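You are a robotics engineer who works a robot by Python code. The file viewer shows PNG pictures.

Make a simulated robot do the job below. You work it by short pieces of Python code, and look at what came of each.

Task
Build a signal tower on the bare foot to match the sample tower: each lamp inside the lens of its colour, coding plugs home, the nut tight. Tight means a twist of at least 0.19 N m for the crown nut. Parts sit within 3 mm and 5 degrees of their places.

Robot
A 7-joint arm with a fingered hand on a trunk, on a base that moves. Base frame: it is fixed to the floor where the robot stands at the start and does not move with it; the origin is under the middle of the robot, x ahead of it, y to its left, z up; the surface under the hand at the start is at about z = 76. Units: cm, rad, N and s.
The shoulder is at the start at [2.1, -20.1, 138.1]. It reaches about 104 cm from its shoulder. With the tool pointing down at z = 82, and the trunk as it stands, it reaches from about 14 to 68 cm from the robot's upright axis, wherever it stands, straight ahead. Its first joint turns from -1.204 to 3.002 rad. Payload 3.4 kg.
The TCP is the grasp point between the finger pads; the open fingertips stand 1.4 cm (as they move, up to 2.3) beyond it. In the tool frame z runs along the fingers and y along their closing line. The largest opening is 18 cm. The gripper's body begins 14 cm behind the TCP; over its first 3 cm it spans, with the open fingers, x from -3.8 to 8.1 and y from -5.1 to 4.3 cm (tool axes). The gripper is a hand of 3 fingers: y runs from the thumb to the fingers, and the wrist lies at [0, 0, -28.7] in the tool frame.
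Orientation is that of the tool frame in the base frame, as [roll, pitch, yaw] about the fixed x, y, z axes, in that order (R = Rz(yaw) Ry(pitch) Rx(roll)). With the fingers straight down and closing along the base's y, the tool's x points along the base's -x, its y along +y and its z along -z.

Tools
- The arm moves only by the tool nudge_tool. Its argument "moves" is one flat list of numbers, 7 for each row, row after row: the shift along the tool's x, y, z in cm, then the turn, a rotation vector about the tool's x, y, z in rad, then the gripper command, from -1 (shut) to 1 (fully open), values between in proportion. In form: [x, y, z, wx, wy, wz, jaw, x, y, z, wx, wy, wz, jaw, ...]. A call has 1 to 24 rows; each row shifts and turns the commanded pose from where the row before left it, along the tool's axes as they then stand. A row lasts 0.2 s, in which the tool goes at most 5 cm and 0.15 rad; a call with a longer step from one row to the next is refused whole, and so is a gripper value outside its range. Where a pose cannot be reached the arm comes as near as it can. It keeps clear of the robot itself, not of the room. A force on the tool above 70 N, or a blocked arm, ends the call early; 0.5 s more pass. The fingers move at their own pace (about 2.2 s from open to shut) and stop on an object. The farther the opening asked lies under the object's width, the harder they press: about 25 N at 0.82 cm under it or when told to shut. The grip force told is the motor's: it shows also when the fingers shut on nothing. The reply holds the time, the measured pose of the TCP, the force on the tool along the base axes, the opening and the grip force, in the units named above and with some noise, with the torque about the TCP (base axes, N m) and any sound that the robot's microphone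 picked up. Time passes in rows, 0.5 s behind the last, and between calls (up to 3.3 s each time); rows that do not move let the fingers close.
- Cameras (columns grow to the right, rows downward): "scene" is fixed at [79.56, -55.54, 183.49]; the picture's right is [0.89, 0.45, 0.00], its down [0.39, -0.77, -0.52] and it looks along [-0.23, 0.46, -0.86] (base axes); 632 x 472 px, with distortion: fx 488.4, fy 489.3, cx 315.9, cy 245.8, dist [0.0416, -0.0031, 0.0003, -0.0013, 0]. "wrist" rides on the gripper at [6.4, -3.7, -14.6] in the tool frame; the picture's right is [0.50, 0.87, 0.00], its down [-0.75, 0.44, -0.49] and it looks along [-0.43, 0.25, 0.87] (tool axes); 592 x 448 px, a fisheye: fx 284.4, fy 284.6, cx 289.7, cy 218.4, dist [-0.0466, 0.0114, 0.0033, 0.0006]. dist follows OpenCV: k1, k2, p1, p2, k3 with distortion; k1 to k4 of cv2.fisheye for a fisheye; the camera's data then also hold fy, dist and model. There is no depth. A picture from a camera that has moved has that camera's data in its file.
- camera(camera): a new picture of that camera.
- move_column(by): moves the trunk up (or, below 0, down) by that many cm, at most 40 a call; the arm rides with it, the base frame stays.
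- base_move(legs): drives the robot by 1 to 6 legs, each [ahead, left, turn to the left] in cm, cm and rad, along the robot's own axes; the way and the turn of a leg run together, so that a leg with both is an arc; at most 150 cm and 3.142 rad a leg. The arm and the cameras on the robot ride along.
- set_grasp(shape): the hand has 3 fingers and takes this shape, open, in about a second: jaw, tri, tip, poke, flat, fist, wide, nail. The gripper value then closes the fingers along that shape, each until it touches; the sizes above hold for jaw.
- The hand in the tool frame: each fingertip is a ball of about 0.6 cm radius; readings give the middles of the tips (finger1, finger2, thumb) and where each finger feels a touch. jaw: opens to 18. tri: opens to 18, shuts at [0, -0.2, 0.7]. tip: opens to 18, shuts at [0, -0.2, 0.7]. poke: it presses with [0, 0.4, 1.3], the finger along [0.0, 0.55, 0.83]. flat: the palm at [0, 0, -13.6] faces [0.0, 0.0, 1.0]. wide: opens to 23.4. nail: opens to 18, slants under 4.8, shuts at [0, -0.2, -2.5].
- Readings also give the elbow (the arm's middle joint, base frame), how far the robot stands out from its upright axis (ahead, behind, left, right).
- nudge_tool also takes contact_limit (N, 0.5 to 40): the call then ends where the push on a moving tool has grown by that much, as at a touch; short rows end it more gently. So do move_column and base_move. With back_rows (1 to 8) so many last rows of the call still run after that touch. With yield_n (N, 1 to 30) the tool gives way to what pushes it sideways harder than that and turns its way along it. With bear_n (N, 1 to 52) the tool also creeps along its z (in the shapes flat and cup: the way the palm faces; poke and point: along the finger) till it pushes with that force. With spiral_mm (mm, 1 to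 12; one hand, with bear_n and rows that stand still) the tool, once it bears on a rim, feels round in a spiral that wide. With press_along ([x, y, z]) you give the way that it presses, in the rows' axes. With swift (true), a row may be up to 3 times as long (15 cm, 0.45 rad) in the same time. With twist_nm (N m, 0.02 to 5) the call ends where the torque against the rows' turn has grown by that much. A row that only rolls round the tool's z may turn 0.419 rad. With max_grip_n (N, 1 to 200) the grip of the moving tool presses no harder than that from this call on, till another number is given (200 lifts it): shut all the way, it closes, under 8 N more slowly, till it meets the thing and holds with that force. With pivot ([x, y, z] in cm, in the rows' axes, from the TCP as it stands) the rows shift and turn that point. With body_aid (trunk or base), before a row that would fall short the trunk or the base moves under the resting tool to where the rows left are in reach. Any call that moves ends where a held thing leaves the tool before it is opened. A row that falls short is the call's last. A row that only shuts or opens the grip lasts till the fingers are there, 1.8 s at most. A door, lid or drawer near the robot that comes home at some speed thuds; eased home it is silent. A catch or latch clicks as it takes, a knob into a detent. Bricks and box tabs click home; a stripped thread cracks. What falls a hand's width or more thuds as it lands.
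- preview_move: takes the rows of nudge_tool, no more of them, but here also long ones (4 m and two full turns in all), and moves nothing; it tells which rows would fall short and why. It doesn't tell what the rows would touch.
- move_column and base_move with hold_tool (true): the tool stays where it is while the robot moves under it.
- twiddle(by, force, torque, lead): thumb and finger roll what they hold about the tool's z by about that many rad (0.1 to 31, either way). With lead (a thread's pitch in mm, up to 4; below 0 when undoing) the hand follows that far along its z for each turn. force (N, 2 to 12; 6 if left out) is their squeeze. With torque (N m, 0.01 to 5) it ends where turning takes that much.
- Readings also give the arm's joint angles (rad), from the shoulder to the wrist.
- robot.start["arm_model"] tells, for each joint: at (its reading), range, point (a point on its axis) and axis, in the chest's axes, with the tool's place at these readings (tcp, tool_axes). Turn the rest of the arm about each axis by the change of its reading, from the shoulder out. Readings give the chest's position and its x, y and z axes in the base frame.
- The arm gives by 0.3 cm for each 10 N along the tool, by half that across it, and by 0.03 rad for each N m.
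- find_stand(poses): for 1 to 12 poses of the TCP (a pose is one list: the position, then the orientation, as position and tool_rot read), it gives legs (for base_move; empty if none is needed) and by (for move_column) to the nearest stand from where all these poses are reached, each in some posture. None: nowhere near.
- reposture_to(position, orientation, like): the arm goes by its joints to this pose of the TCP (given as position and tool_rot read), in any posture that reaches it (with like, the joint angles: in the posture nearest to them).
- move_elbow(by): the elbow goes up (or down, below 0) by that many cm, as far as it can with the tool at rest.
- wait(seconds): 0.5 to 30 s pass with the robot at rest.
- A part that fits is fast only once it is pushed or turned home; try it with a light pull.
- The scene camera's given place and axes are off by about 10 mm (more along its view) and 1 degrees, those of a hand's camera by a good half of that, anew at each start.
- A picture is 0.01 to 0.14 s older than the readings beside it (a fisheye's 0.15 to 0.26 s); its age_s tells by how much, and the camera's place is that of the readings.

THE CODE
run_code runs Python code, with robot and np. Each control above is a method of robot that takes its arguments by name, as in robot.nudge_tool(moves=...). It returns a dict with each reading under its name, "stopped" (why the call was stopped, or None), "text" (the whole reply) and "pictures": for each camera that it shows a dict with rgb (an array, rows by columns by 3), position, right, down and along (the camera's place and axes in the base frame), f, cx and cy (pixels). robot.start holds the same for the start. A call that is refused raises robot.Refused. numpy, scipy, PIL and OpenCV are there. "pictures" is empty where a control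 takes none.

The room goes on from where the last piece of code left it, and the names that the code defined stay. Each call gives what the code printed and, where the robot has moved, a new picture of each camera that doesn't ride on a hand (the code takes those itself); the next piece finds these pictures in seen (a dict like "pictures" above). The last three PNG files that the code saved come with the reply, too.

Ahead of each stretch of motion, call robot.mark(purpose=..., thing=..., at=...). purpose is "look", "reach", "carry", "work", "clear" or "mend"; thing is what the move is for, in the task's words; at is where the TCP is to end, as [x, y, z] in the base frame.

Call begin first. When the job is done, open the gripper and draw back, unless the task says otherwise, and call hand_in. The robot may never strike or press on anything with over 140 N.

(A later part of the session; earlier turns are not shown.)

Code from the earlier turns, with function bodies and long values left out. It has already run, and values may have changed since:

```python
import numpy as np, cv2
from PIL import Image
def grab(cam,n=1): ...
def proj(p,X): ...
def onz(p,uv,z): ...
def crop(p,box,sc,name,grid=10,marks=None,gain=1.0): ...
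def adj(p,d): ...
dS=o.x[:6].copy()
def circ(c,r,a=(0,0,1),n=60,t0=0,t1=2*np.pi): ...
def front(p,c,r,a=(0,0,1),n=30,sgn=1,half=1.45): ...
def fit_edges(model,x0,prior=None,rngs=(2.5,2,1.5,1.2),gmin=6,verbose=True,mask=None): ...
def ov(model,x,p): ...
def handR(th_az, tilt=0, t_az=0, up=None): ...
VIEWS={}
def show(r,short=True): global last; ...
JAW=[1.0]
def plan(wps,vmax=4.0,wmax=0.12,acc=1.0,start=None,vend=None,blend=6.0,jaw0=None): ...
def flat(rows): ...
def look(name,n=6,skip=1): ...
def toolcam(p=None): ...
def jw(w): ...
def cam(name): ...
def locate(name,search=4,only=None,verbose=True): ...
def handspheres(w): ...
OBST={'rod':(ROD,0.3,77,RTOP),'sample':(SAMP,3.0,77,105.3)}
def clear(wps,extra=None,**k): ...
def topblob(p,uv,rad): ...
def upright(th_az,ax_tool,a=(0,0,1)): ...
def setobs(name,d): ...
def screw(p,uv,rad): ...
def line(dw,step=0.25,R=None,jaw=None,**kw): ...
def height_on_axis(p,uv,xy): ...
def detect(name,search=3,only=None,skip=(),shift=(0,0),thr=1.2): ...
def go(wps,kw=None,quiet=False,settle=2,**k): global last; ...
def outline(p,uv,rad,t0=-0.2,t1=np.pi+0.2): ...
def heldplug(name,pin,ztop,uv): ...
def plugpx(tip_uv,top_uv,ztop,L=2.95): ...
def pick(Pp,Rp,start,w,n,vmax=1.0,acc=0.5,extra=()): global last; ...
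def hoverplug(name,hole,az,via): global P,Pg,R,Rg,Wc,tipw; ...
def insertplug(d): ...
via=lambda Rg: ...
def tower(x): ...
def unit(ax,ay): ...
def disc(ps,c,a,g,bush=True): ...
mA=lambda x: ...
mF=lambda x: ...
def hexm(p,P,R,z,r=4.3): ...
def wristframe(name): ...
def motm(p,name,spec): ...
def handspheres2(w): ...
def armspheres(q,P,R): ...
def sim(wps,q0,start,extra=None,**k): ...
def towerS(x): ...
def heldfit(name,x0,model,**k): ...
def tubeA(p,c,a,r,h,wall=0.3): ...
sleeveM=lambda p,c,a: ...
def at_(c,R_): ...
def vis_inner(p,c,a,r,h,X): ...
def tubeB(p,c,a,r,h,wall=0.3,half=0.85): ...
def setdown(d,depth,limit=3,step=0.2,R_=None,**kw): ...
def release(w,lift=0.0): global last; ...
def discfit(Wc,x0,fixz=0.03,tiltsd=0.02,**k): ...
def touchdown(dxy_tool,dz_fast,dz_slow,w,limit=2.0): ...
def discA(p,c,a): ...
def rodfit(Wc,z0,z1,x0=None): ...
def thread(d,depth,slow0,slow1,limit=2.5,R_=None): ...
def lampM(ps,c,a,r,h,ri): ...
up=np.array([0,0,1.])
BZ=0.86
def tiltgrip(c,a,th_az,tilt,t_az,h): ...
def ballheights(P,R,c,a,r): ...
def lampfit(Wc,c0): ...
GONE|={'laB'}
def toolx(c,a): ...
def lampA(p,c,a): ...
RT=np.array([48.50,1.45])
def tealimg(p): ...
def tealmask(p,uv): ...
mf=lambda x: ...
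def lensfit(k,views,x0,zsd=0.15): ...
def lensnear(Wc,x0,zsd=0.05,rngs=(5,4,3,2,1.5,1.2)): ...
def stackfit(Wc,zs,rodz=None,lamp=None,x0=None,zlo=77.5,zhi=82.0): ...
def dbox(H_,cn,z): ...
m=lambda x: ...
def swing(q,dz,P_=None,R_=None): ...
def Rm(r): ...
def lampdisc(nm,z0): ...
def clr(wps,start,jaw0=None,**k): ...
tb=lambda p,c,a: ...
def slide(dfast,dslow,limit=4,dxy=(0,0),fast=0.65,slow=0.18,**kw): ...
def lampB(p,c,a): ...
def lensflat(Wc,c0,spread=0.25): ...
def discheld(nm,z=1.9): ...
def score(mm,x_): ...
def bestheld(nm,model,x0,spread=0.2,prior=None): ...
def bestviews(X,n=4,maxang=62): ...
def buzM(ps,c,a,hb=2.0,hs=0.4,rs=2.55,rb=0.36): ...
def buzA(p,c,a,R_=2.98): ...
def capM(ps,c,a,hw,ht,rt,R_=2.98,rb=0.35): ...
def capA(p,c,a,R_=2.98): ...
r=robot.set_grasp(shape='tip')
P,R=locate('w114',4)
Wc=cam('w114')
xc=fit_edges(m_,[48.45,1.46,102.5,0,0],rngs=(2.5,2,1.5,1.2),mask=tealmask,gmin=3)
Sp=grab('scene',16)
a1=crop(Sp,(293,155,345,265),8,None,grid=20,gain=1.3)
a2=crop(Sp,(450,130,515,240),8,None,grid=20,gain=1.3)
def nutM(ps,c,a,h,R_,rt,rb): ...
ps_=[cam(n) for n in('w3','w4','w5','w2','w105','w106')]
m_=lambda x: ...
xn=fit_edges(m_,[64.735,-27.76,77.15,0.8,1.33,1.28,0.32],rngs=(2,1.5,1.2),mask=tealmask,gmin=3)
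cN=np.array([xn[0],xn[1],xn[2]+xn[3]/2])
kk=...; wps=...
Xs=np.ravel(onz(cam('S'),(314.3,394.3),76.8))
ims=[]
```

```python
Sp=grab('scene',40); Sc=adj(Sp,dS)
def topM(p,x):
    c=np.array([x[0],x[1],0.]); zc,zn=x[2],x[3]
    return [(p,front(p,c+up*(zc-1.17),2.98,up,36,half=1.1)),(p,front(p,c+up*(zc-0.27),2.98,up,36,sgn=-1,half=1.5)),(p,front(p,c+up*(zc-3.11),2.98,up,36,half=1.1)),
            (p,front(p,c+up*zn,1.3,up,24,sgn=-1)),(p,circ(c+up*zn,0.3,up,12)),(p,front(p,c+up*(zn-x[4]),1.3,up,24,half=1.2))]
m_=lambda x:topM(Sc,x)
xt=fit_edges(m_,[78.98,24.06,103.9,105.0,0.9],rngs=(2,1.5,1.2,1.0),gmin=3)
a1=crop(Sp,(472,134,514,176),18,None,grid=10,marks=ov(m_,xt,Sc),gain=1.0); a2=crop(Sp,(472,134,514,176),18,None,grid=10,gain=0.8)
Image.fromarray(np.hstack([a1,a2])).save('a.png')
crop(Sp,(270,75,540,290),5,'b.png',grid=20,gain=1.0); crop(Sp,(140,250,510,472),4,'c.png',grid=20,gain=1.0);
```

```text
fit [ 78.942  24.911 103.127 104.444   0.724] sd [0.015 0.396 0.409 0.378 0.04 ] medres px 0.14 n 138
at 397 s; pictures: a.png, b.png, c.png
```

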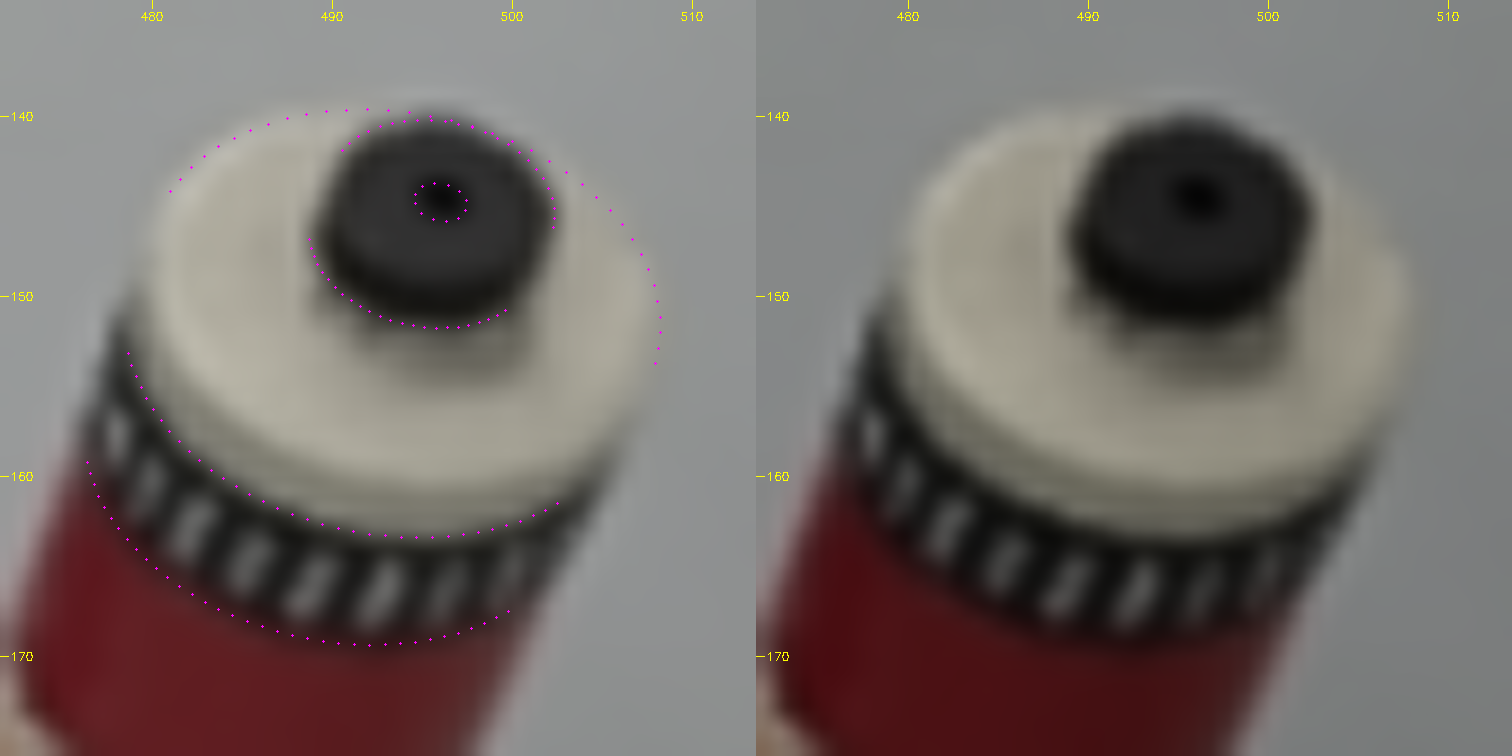

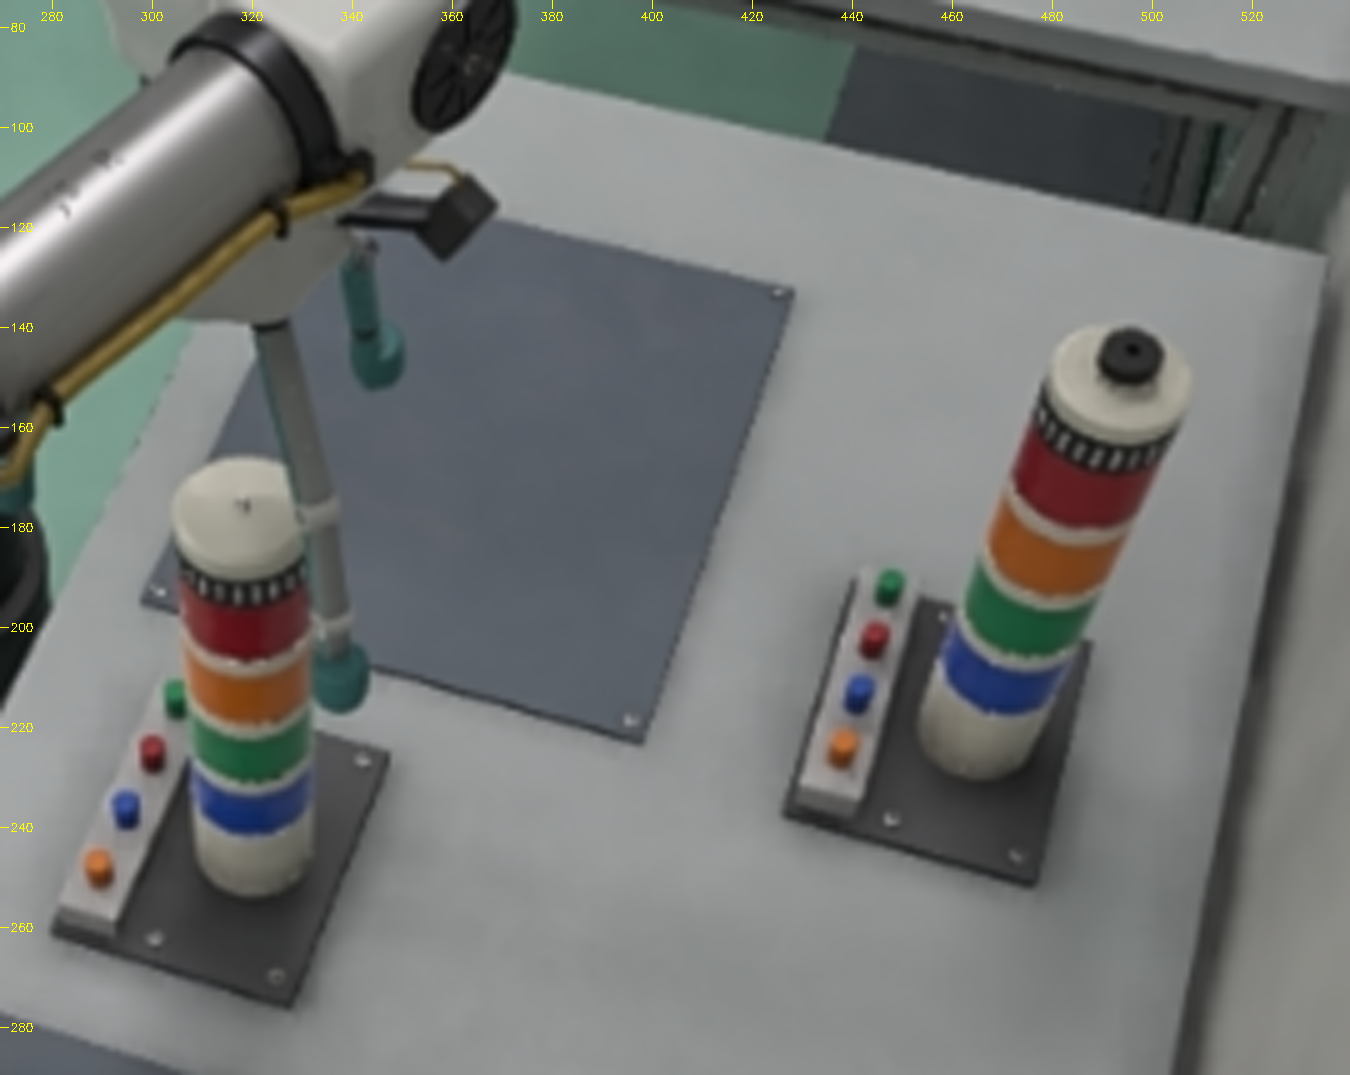

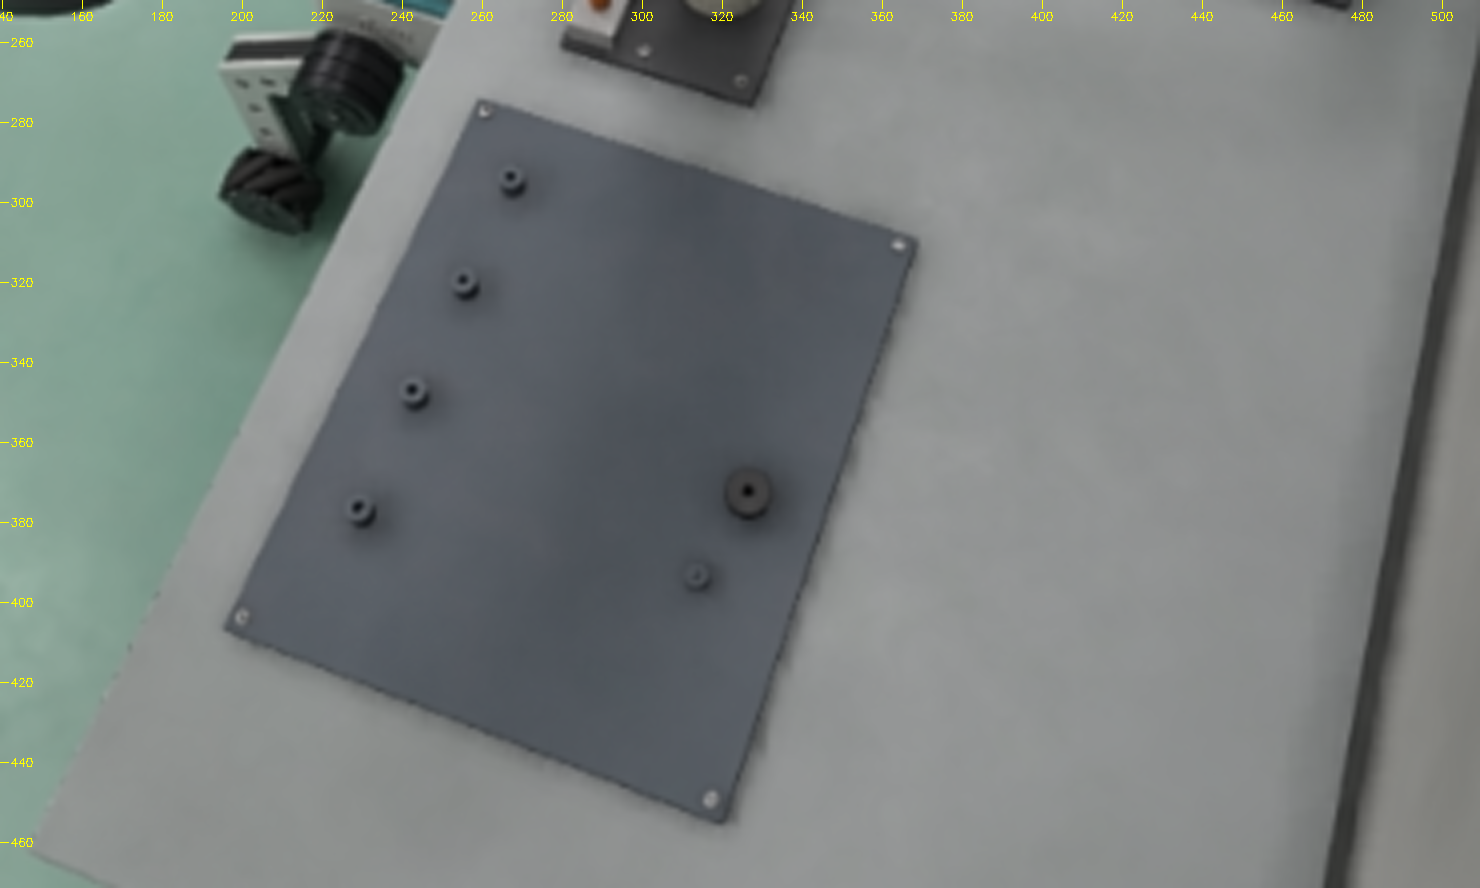

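```python
cN=np.array([64.743,-27.763,77.5]); th=70
Rg=handR(th); Pg=cN+up*BZ-Rg@np.array([0,0.05,0]); Ph=Pg+up*3.5
wps=[(P+np.array([0.3,-0.6,3.5]),None,jw(14)),(P+np.array([4.5,-8,4.0]),None,jw(9)),(np.array([63.5,-26,89]),Rg,jw(4.3)),(Ph,Rg,jw(4.3))]
robot.mark(purpose='reach',thing='crown nut',at=[float(v) for v in Pg])
r=go(wps,start=(P,R),**kk)
look('w115'); P,R=locate('w115',4); Wc=cam('w115')
GONE.add('nut')
def nutA(p,c,a):
    "c = centre of the head's top"
    c=np.array(c); return [(p,front(p,c-0.9*a,1.3,a,24,half=1.0)),(p,front(p,c,1.3,a,30,sgn=-1)),(p,circ(c,0.33,a,16))]
m_=lambda x:nutA(Wc,x[:3],up)
xz=fit_edges(m_,[64.74,-27.76,77.95],rngs=(4,3,2,1.5,1.2),mask=tealmask,prior=lambda x:(x[2]-77.95)/0.04,gmin=3)
crop(VIEWS['w115']['p'],(240,120,360,240),8,'a.png',grid=20,marks=ov(m_,xz,Wc),gain=1.5); print(R.T@(xz-P))
```

```text
19 rows; stopped None
clock: 401.4
position: [64.95, -27.69, 81.75]
tool_rot: [3.139, -0.002, -0.344]
contact_force: [-1.1, 0.0, -0.5]
mean force: [0.35, 0.01, -0.35]
torque: [0.01, 0.03, 0.0]
grip_width: 4.27
grip_force: 0.1
fingertips: [[2.36, 1.37, 0.74], [-2.43, 1.42, 0.7], [0.04, -2.69, 0.76]]
joint angles: [0.967, 1.319, -1.553, 1.347, -1.604, 0.981, -1.047]
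elbow: [35.97, -35.25, 130.88]
joints allow a turn about the tool's z of: [4.014, -1.92]
trunk travel left (down, up): [-48.7, 5.6]
w115 at [ 64.74 -27.62  81.75] tilt [0.001 0.003] corr [-0.03  0.05  0.04] {'p1': 0.2, 'p2': 0.2, 'p4': 0.3, 'nut': 0.2, 'm1b': 0.8, 'm1c': 1.1, 'fs1': 0.8}
fit [ 64.654 -27.816  77.648] sd [0.021 0.008 0.056] medres px 0.16 n 69
[-0.01777199  0.20179904  4.10764581]
at 401 s; pictures: scene, a.png
```

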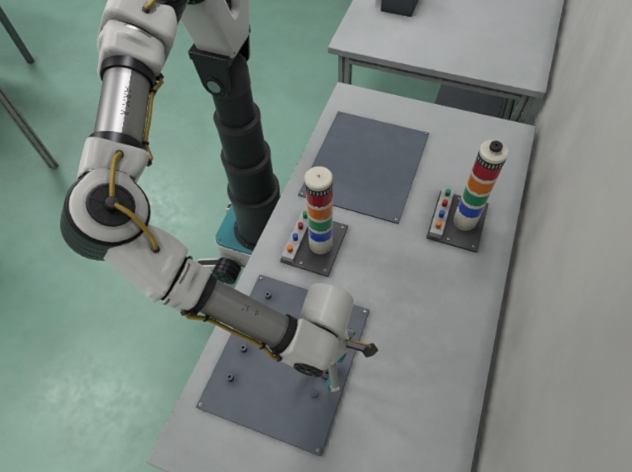

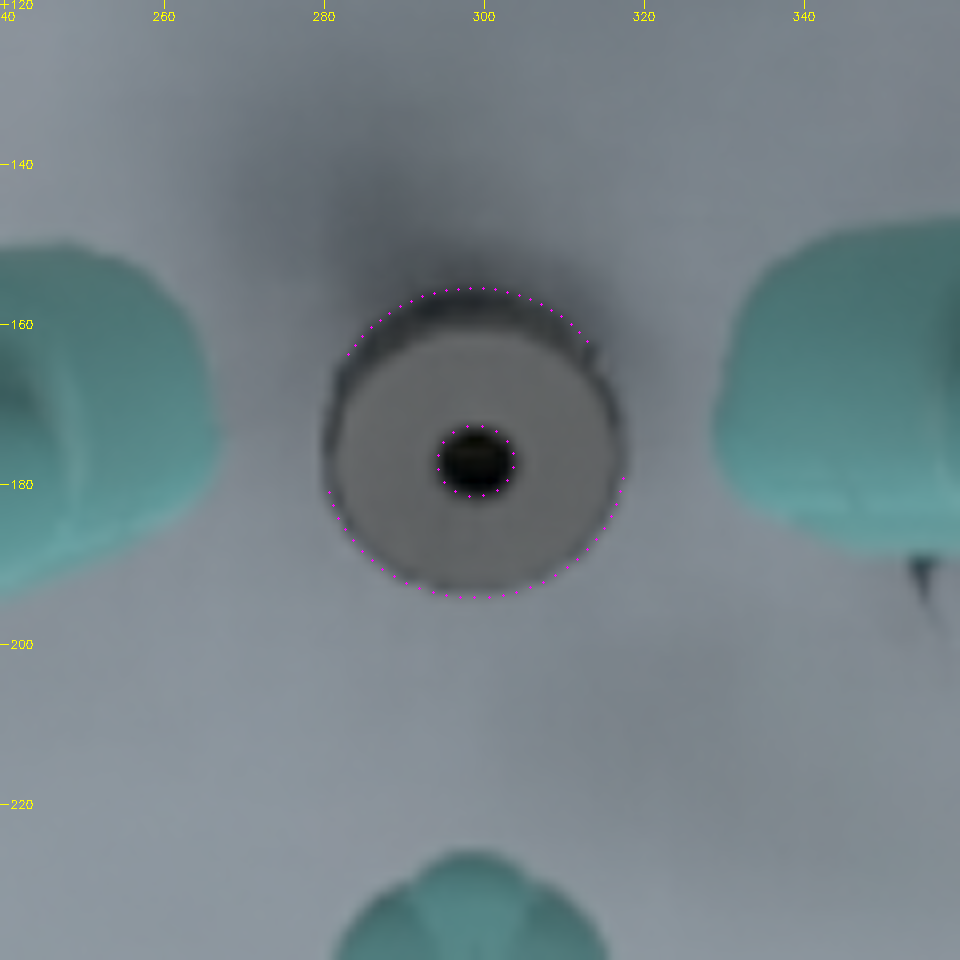

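```python
Pg=np.array([64.745,-27.775,77.48])+up*BZ-Rg@np.array([0,0.0,0])
r=go([(Pg,Rg,jw(3.7))],start=(P,R),vmax=1.0,acc=0.5)
look('w116'); P,R=locate('w116',4)
xh,ah,mk=bestheld('w116',nutA,[0,0.03,0.4,0,0],0.15,prior=lambda x:np.r_[(x[2]-(P[2]-77.95))/0.02,x[3:5]/0.005])
crop(VIEWS['w116']['p'],(245,140,355,250),7,'b.png',grid=20,marks=mk,gain=1.5)
assert np.linalg.norm(xh[:2])<0.45
dz=float(np.clip(P[2]-Pg[2],-0.25,0.25)); print(xh,dz)
r=robot.nudge_tool(moves=flat([[xh[0],xh[1]-0.03,dz,0,0,0,jw(3.7)],[0,0,0,0,0,0,jw(3.7)],[0,0,0,0,0,0,-1],[0,0,0,0,0,0,-1]]),max_grip_n=7); JAW[0]=-1; show(r)
look('w117'); P,R=locate('w117',4)
xh,ah,mk=bestheld('w117',nutA,[0,0.1,0.4,0,0],0.15,prior=lambda x:np.r_[(x[2]-0.4)/0.04,x[3:5]/0.02])
crop(VIEWS['w117']['p'],(245,140,355,250),7,'a.png',grid=20,marks=mk,gain=1.5);
```

```text
7 rows; stopped None
clock: 403.0
position: [64.99, -27.83, 78.36]
tool_rot: [3.141, 0.0, -0.352]
contact_force: [0.4, 0.6, 0.2]
mean force: [0.33, 0.48, 0.08]
torque: [0.04, -0.02, 0.02]
grip_width: 3.63
grip_force: 0.1
fingertips: [[2.11, 1.31, 0.75], [-2.22, 1.29, 0.65], [0.02, -2.6, 0.81]]
joint angles: [0.916, 1.267, -1.562, 1.267, -1.583, 0.923, -1.072]
elbow: [37.17, -34.35, 129.2]
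joints allow a turn about the tool's z of: [4.014, -1.92]
trunk travel left (down, up): [-48.7, 5.6]
w116 at [ 64.82 -27.81  78.36] tilt [0.002 0.002] corr [ 0.01  0.04 -0.01] {'p2': 0.4, 'p4': 0.2, 'm1a': 1.2, 'm1b': 0.1, 'm1c': 0.7}
[(1547, [-0.19, 0.11, 0.84, -0.04, 0.0]), (1523, [-0.14, 0.08, 0.69, -0.0, 0.0]), (1523, [-0.14, 0.07, 0.69, -0.0, 0.0])]
[-0.19251288  0.11283558  0.84014063 -0.03597857  0.0011718 ] 0.01668033738496888
clock: 405.0
position: [64.6, -27.92, 78.36]
tool_rot: [3.141, 0.0, -0.352]
contact_force: [0.0, -0.3, 0.3]
mean force: [0.1, -0.08, 0.13]
torque: [0.03, 0.01, -0.02]
grip_width: 1.99
grip_force: 6.8
fingertips: [[1.42, 0.9, 0.67], [-1.5, 0.89, 0.7], [-0.05, -1.64, 0.7]]
touch: [[1.18, 0.7, 0.67], [-1.27, 0.71, 0.75], [0.01, -1.24, 0.74]]
joint angles: [0.915, 1.272, -1.562, 1.278, -1.587, 0.92, -1.066]
elbow: [36.85, -34.6, 129.32]
joints allow a turn about the tool's z of: [4.014, -1.92]
trunk travel left (down, up): [-48.7, 5.6]
w117 at [ 64.54 -27.8   78.28] tilt [0.002 0.001] corr [-0.05  0.09 -0.01] {'p2': 0.1, 'm1b': 0.2, 'm1c': 0.7, 'fs1': 1.0}
[(892, [0.01, 0.07, 0.4, 0.01, 0.04]), (889, [0.01, 0.08, 0.4, 0.01, 0.04]), (888, [0.01, 0.08, 0.4, 0.01, 0.04])]
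at 405 s; pictures: scene, b.png, a.png
```

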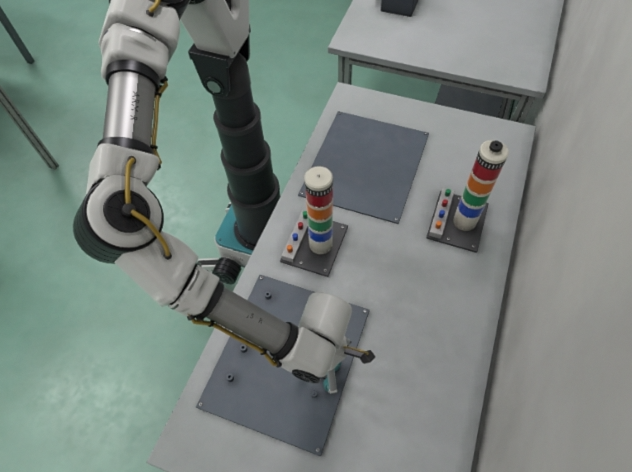

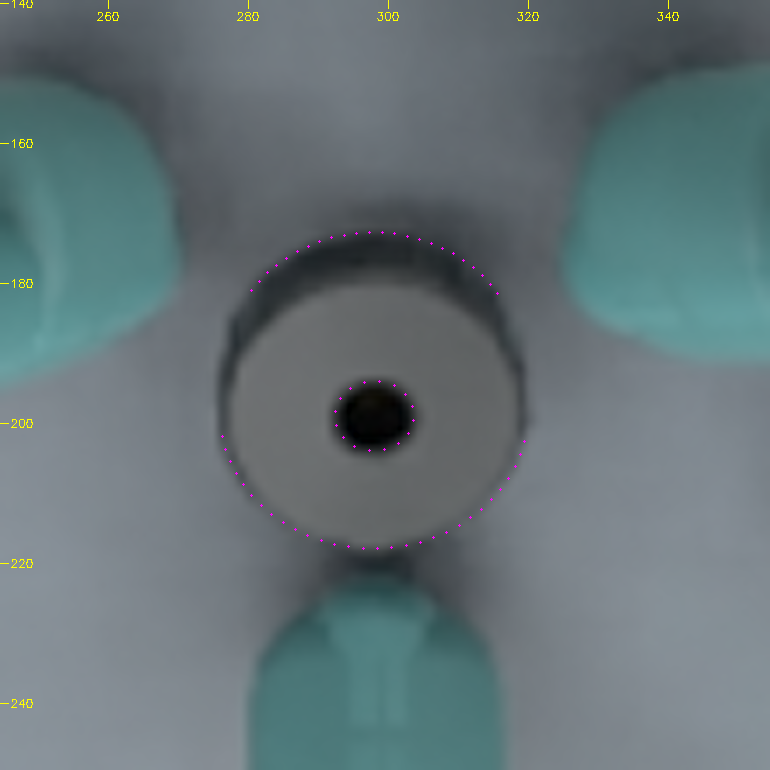

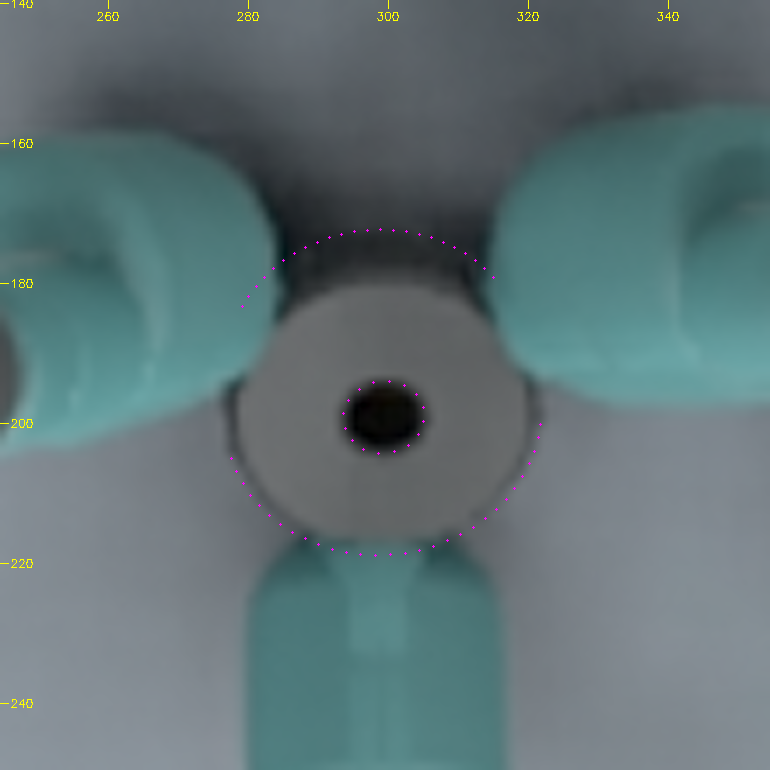

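```python
HC=np.array([0.01,0.07,1.95]); Ru=handR(80)
wps=[(P+np.array([0,0,6]),None,None),(at_([55.5,-11.5,103.5],Ru),Ru,None),(at_([50.7,-2.6,107.0],Ru),Ru,None),(at_([RT[0],RT[1],106.6],Ru),Ru,None),(at_([RT[0],RT[1],105.2],Ru),Ru,None)]
kk=dict(vmax=3.8,wmax=0.14,acc=0.7,vend=0.4,blend=4)
sim(wps,last['joint angles'],(P,R),jaw0=jw(2.4),**kk)
cl=clr(wps,(P,R),jaw0=jw(2.4),**kk); print(cl[-9:]); assert min(c_[1] for c_ in cl)>1.5
rows,_=plan(wps,start=(P,R),**kk); pv=robot.preview_move(moves=flat(rows))['text']; print(pv); assert pv.startswith('every row is in reach')
robot.mark(purpose='carry',thing='crown nut',at=[float(v) for v in at_([RT[0],RT[1],104.2],Ru)])
r=go(wps,start=(P,R),**kk)
look('w118'); P,R=locate('w118',4); Wc=cam('w118')
xh,ah,mk=bestheld('w118',nutA,[0,0.08,0.4,0,0],0.08,prior=lambda x:np.r_[(x[2]-0.4)/0.04,x[3:5]/0.03])
m_=lambda x:capA(Wc,[x[0],x[1],x[2]],up)[:3]
xa=fit_edges(m_,[48.45,1.46,102.5],rngs=(2.5,2,1.5,1.2),mask=tealmask,gmin=3,prior=lambda x:(x[2]-102.5)/0.03)
crop(VIEWS['w118']['p'],(230,100,370,250),6,'a.png',grid=20,marks=mk+ov(m_,xa,Wc),gain=1.2)
print(P+R@xh[:3],R@ah,P+R@HC)
```

```text
20 rows {'hand-rod': (1.7, 19), 'hand-stack': (1.9, 19), 'hand-lamp': (5.8, 19), 'hand-table': (1.5, 0)} q [ 1.3   1.22 -1.33  2.36 -1.65  1.63 -0.13] margin [1.6 1.1 1.  0.2 1.2 0.4 1.9] elbow [ 41. -33. 134.] err 0.0
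[(10.3, 7.8, 10.5), (7.5, 5.3, 8.7), (5.1, 3.6, 7.6), (3.7, 3.4, 7.4), (3.0, 3.6, 7.3), (2.9, 3.4, 7.2), (2.7, 3.1, 6.9), (2.0, 2.3, 6.1), (1.7, 1.9, 5.8)]
every row is in reach
fingertips at the last pose, as now bent (base frame): [[49.8, 0.1, 106.7], [46.9, 0.6, 106.7], [48.8, 2.9, 106.7]]
22 rows; stopped None
clock: 409.5
position: [48.66, 1.18, 107.47]
tool_rot: [-3.136, 0.005, -0.171]
contact_force: [0.2, 0.5, 0.2]
mean force: [0.09, -0.48, -0.4]
torque: [0.0, -0.03, 0.02]
grip_width: 2.06
grip_force: 7.2
fingertips: [[1.42, 0.9, 0.67], [-1.52, 0.8, 0.77], [-0.05, -1.64, 0.7]]
touch: [[1.14, 0.74, 0.76], [-1.04, 0.61, 0.62], [0.01, -1.34, 0.74]]
joint angles: [1.267, 1.211, -1.295, 2.36, -1.651, 1.635, -0.126]
elbow: [41.25, -33.4, 134.15]
joints allow a turn about the tool's z of: [3.142, -2.793]
trunk travel left (down, up): [-48.7, 5.6]
w118 at [ 48.64   1.31 107.49] tilt [ 0.004 -0.007] corr [ 0.07 -0.02  0.06] {'m1b': 0.4, 'm2a': 0.8, 'm2b': 0.2, 'fs1': 0.5, 'fs2': 0.6, 'fs3': 0.1}
[(1291, [-0.06, 0.05, 0.42, -0.22, 0.11]), (1225, [-0.13, 0.1, 0.69, -0.12, 0.03]), (1182, [-0.12, 0.1, 0.66, -0.13, 0.05])]
fit [ 48.381   1.419 102.379] sd [0.013 0.01  0.055] medres px 0.14 n 58
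[ 48.56398811   1.26825081 107.07206283] [-0.2245535  -0.07770011  0.97135902] [ 48.625873     1.25010598 105.53965809]
at 410 s; pictures: scene, a.png
```

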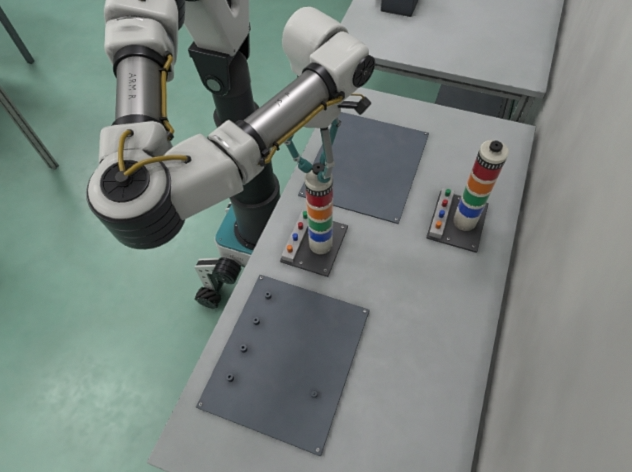

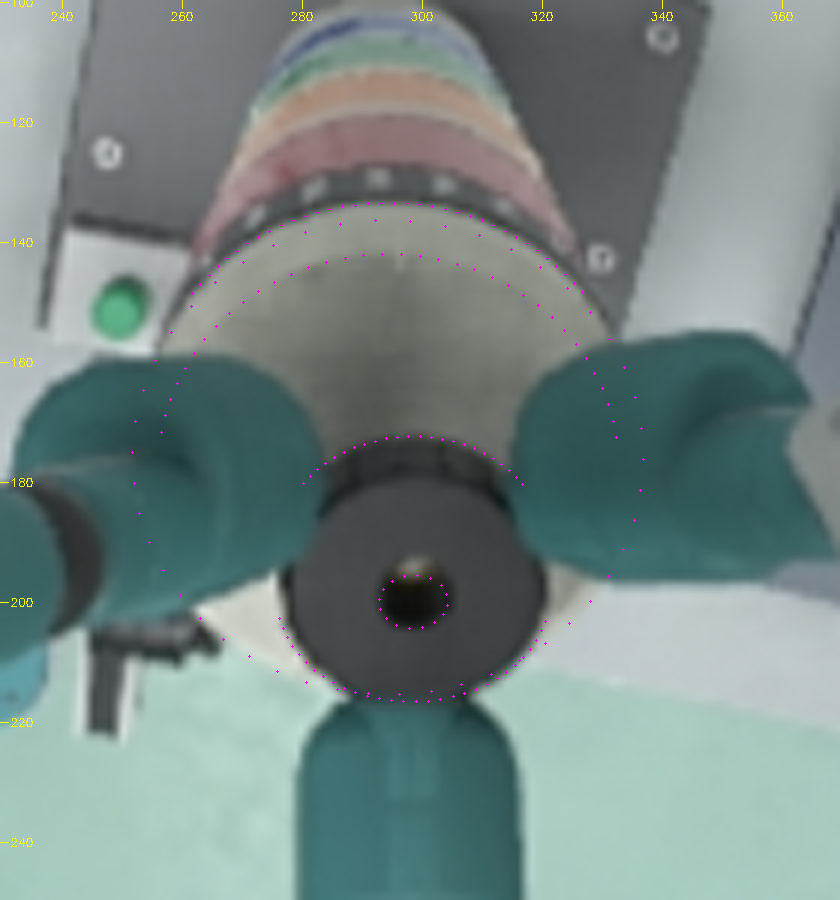

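```python
TC=toolcam(VIEWS['w118']['p']); t_=np.ravel(onz(TC,(298.7,198.6),0.4)); print(t_)
HC=np.array([t_[0],t_[1],1.95]); c=P+R@HC; d=np.array([48.46,1.40])-c[:2]; print(c,d)
assert np.linalg.norm(d)<0.35
z0=P[2]
r=setdown(d,2.3,limit=2.5,step=0.13)
look('w119'); P,R=locate('w119',4); Wc=cam('w119')
xa=fit_edges(m_,[48.45,1.46,102.5],rngs=(2.5,2,1.5,1.2),mask=tealmask,gmin=3,prior=lambda x:(x[2]-102.55)/0.005)
crop(VIEWS['w119']['p'],(230,110,370,250),7,'a.png',grid=20,marks=ov(m_,xa,Wc)+[proj(Wc,[P+R@np.array([t_[0],t_[1],0.4])])],gain=1.3)
print(P+R@HC,z0-P[2])
Sp=grab('scene',16); crop(Sp,(295,145,345,200),16,'b.png',grid=10,gain=1.3);
```

```text
[0.02175175 0.02244869 0.4       ]
[ 48.64555911   1.29495722 105.53987836] [-0.18555911  0.10504278]
clock: 412.5
position: [48.39, 1.39, 106.02]
tool_rot: [-3.135, -0.003, -0.172]
contact_force: [2.6, 0.3, -2.0]
torque: [0.0, -0.03, -0.01]
grip_width: 2.06
grip_force: 6.6
fingertips: [[1.45, 0.97, 0.72], [-1.43, 0.85, 0.67], [-0.02, -1.7, 0.7]]
touch: [[1.17, 0.81, 0.67], [-1.13, 0.62, 0.74], [0.02, -1.3, 0.79]]
joint angles: [1.241, 1.208, -1.311, 2.372, -1.696, 1.616, -0.112]
elbow: [41.42, -33.01, 133.72]
joints allow a turn about the tool's z of: [3.142, -2.793]
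trunk travel left (down, up): [-48.9, 5.4]
stopped in row 12: the force on the tool changed by as much as was asked; the commanded pose now lies on the row's line, as far along as the tool got
w119 at [ 48.47   1.4  106.04] tilt [-0.005 -0.005] corr [ 0.06 -0.02  0.03] {'m1a': 0.8, 'm1b': 0.6, 'm1c': 0.2, 'm2a': 0.6, 'm2b': 0.3, 'fs1': 1.0, 'fs2': 0.2, 'fs3': 0.2}
fit [ 48.409   1.392 102.406] sd [0.009 0.007 0.035] medres px 0.12 n 68
[ 48.50038119   1.38107669 104.0851279 ] 1.4549535183449365
at 412 s; pictures: scene, a.png, b.png
```

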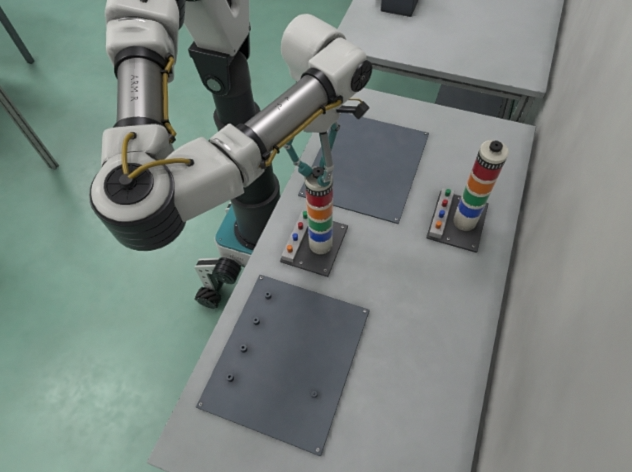

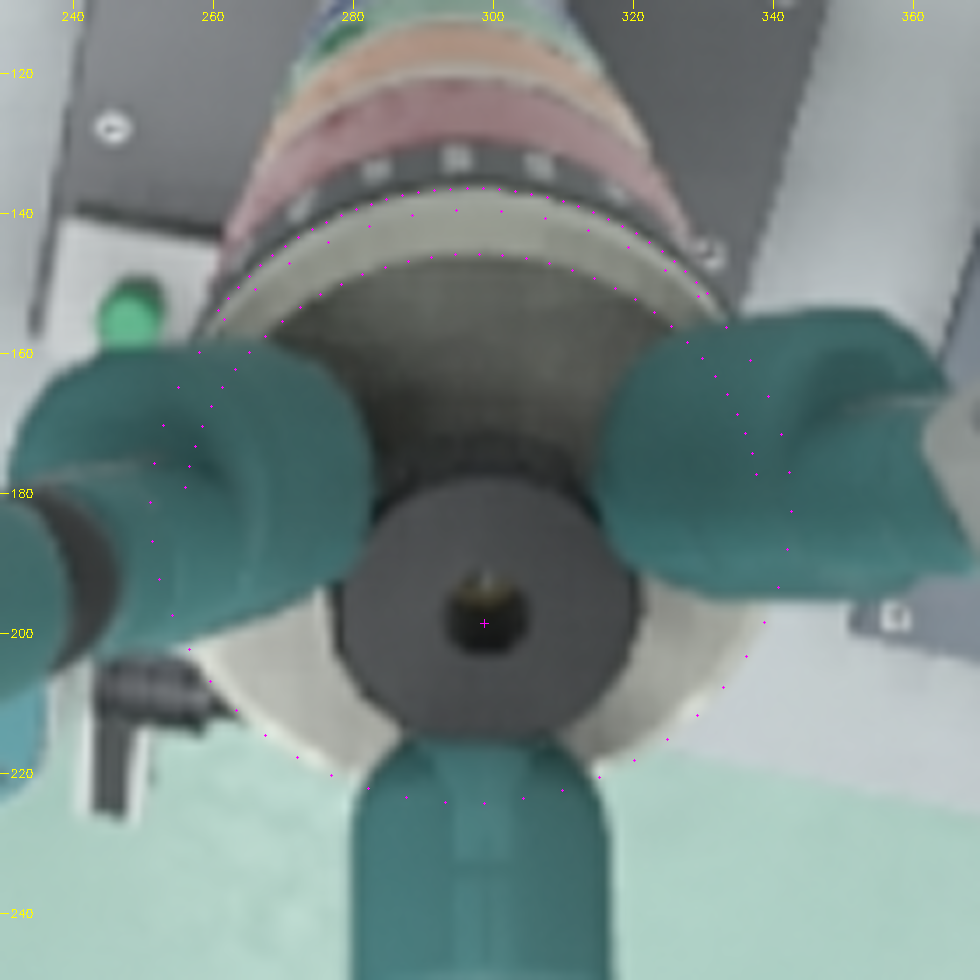

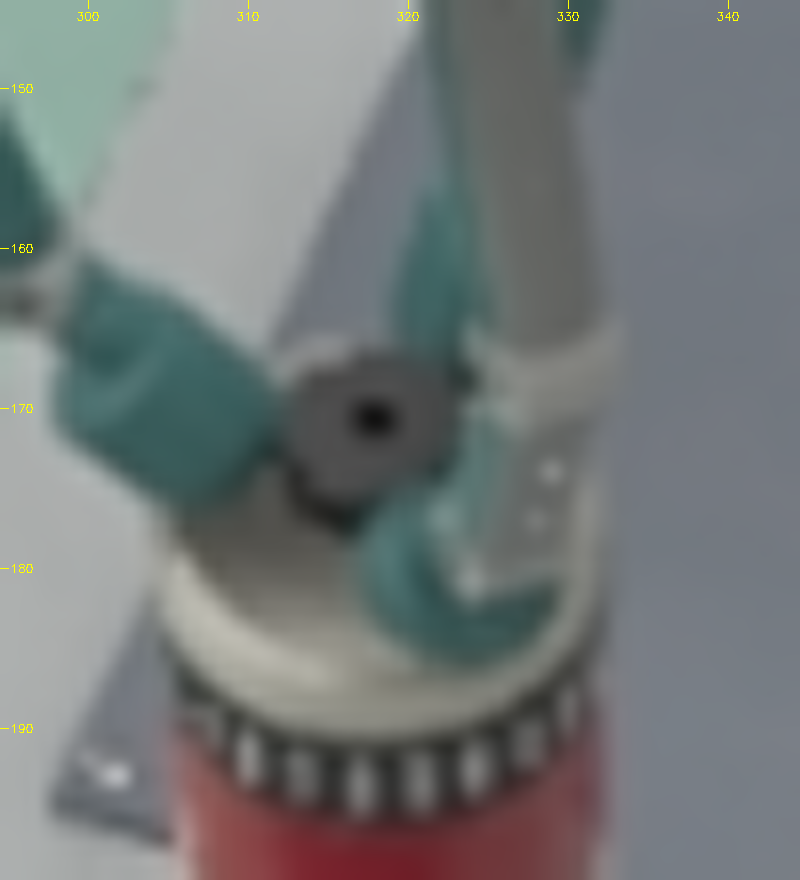

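```python
robot.mark(purpose='work',thing='crown nut',at=[float(P[0]),float(P[1]),float(P[2]-0.4)])
r=robot.twiddle(by=31,force=6,torque=0.08,lead=1.0); show(r,False)
look('w120'); P,R=locate('w120',4); Wc=cam('w120')
xa=fit_edges(m_,[48.45,1.46,102.5],rngs=(2.5,2,1.5,1.2),mask=tealmask,gmin=3,prior=lambda x:(x[2]-102.55)/0.005)
crop(VIEWS['w120']['p'],(230,110,370,250),7,'a.png',grid=20,marks=ov(m_,xa,Wc),gain=1.3)
Sp=grab('scene',16); crop(Sp,(295,145,345,200),16,'b.png',grid=10,gain=1.3); print({k_:v for k_,v in r.items() if k_ not in('text','pictures')})
```

```text
clock: 474.9
position: [48.5, 1.31, 105.63]
tool_rot: [3.141, -0.003, -2.971]
contact_force: [0.0, -0.1, 0.2]
mean force: [0.39, -0.06, -0.58]
torque: [-0.01, 0.01, -0.02]
grip_width: 3.14
grip_force: 0.0
shape: tip
fingertips: [[1.97, 1.05, 0.74], [-1.89, 1.08, 0.68], [0.06, -2.28, 0.77]]
joint angles: [0.654, 1.051, -0.641, 2.363, -1.812, 1.915, 2.609]
elbow: [39.68, -30.68, 123.3]
trunk travel left (down, up): [-48.9, 5.4]
robot x, y, heading: [15.54, 18.71, 0.138]
stands out: [41.2, 28.8, 26.8, 61.4]
chest position: [16.09, 18.09, 138.29]
chest axes: [[0.99, 0.1407, -0.0034], [-0.1407, 0.99, 0.0049], [0.0041, -0.0044, 1.0]]
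fingers rolled: 18.5
strokes: 7
w120 at [ 48.61   1.44 105.66] tilt [ 0.002 -0.002] corr [-0.01 -0.06 -0.01] {'p1': 0.1, 'p2': 0.1, 'm1a': 0.8, 'm2a': 0.5, 'fs1': 0.6, 'fs3': 0.1}
fit [ 48.424   1.475 102.741] sd [0.013 0.013 0.041] medres px 0.26 n 41
{'stopped': None, 'clock': 474.9, 'position': [48.5, 1.31, 105.63], 'tool_rot': [3.141, -0.003, -2.971], 'contact_force': [0.0, -0.1, 0.2], 'mean force': [0.39, -0.06, -0.58], 'torque': [-0.01, 0.01, -0.02], 'grip_width': 3.14, 'grip_force': 0.0, 'shape': 'tip', 'fingertips': [[1.97, 1.05, 0.74], [-1.89, 1.08, 0.68], [0.06, -2.28, 0.77]], 'joint angles': [0.654, 1.051, -0.641, 2.363, -1.812, 1.915, 2.609], 'elbow': [39.68, -30.68, 123.3], 'trunk travel left (down, up)': [-48.9, 5.4], 'robot x, y, heading': [15.54, 18.71, 0.138], 'stands out': [41.2, 28.8, 26.8, 61.4], 'chest position': [16.09, 18.09, 138.29], 'chest axes': [[0.99, 0.1407, -0.0034], [-0.1407, 0.99, 0.0049], [0.0041, -0.0044, 1.0]], 'fingers rolled': 18.5, 'strokes': 7}
at 475 s; pictures: scene, a.png, b.png
```

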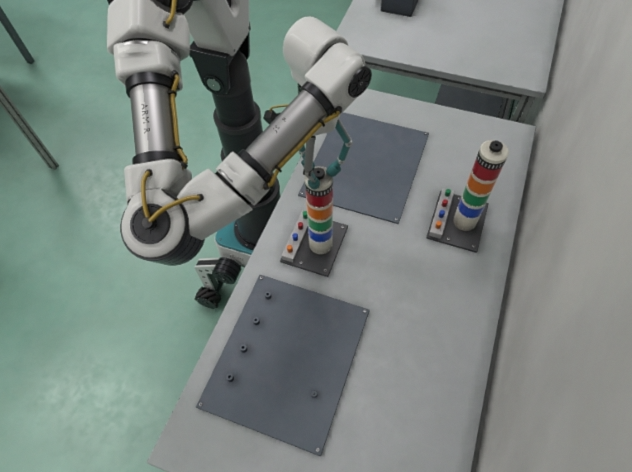

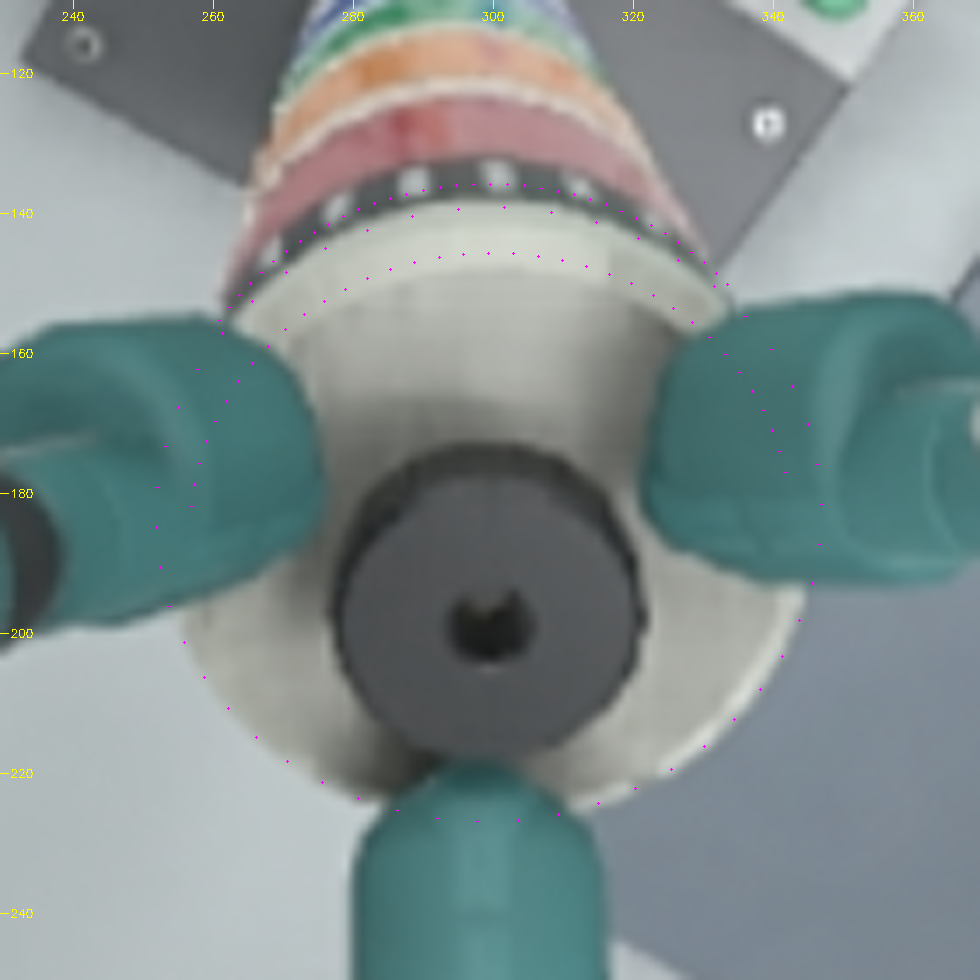

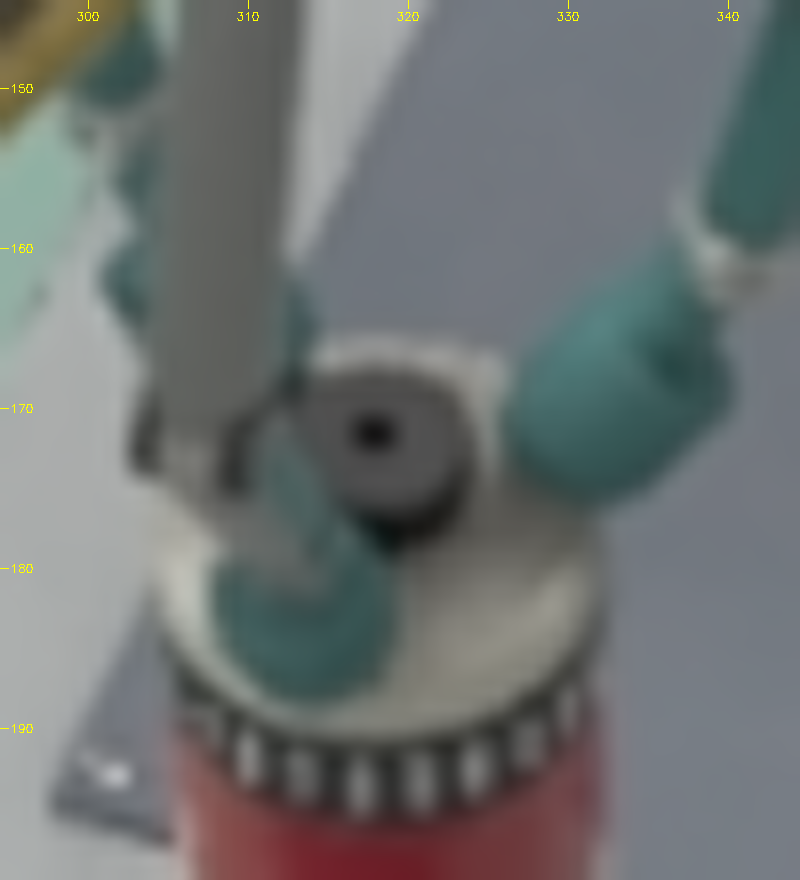

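```python
r=robot.twiddle(by=14,force=6,torque=0.08,lead=1.0); show(r,False)
look('w121'); P,R=locate('w121',4); Wc=cam('w121')
crop(VIEWS['w121']['p'],(230,110,370,250),7,'a.png',grid=20,gain=1.3)
Sp=grab('scene',16); crop(Sp,(295,145,345,200),16,'b.png',grid=10,gain=1.3);
```

```text
clock: 510.8
position: [48.61, 1.54, 105.3]
tool_rot: [3.137, 0.005, -2.149]
contact_force: [0.1, 0.6, -0.5]
mean force: [-0.02, -0.28, -0.07]
torque: [0.0, 0.01, 0.0]
grip_width: 3.41
grip_force: 0.2
shape: tip
fingertips: [[1.97, 1.05, 0.74], [-1.94, 1.1, 0.69], [0.0, -2.37, 0.68]]
joint angles: [0.67, 1.065, -0.668, 2.363, -1.81, 1.887, 1.791]
elbow: [39.47, -31.11, 123.82]
trunk travel left (down, up): [-48.9, 5.3]
robot x, y, heading: [15.54, 18.72, 0.138]
stands out: [41.1, 28.8, 26.8, 61.6]
chest position: [16.1, 18.08, 138.29]
chest axes: [[0.99, 0.1407, -0.0034], [-0.1407, 0.99, 0.0049], [0.004, -0.0044, 1.0]]
fingers rolled: 5.358
strokes: 4
stopped: the twist at the wrist rose to the torque asked for
w121 at [ 48.6    1.51 105.34] tilt [-0.001 -0.007] corr [ 0.06  0.06 -0.01] {'m1a': 0.3, 'm1b': 0.5, 'm2b': 0.6, 'fs1': 0.2}
at 511 s; pictures: scene, a.png, b.png
```

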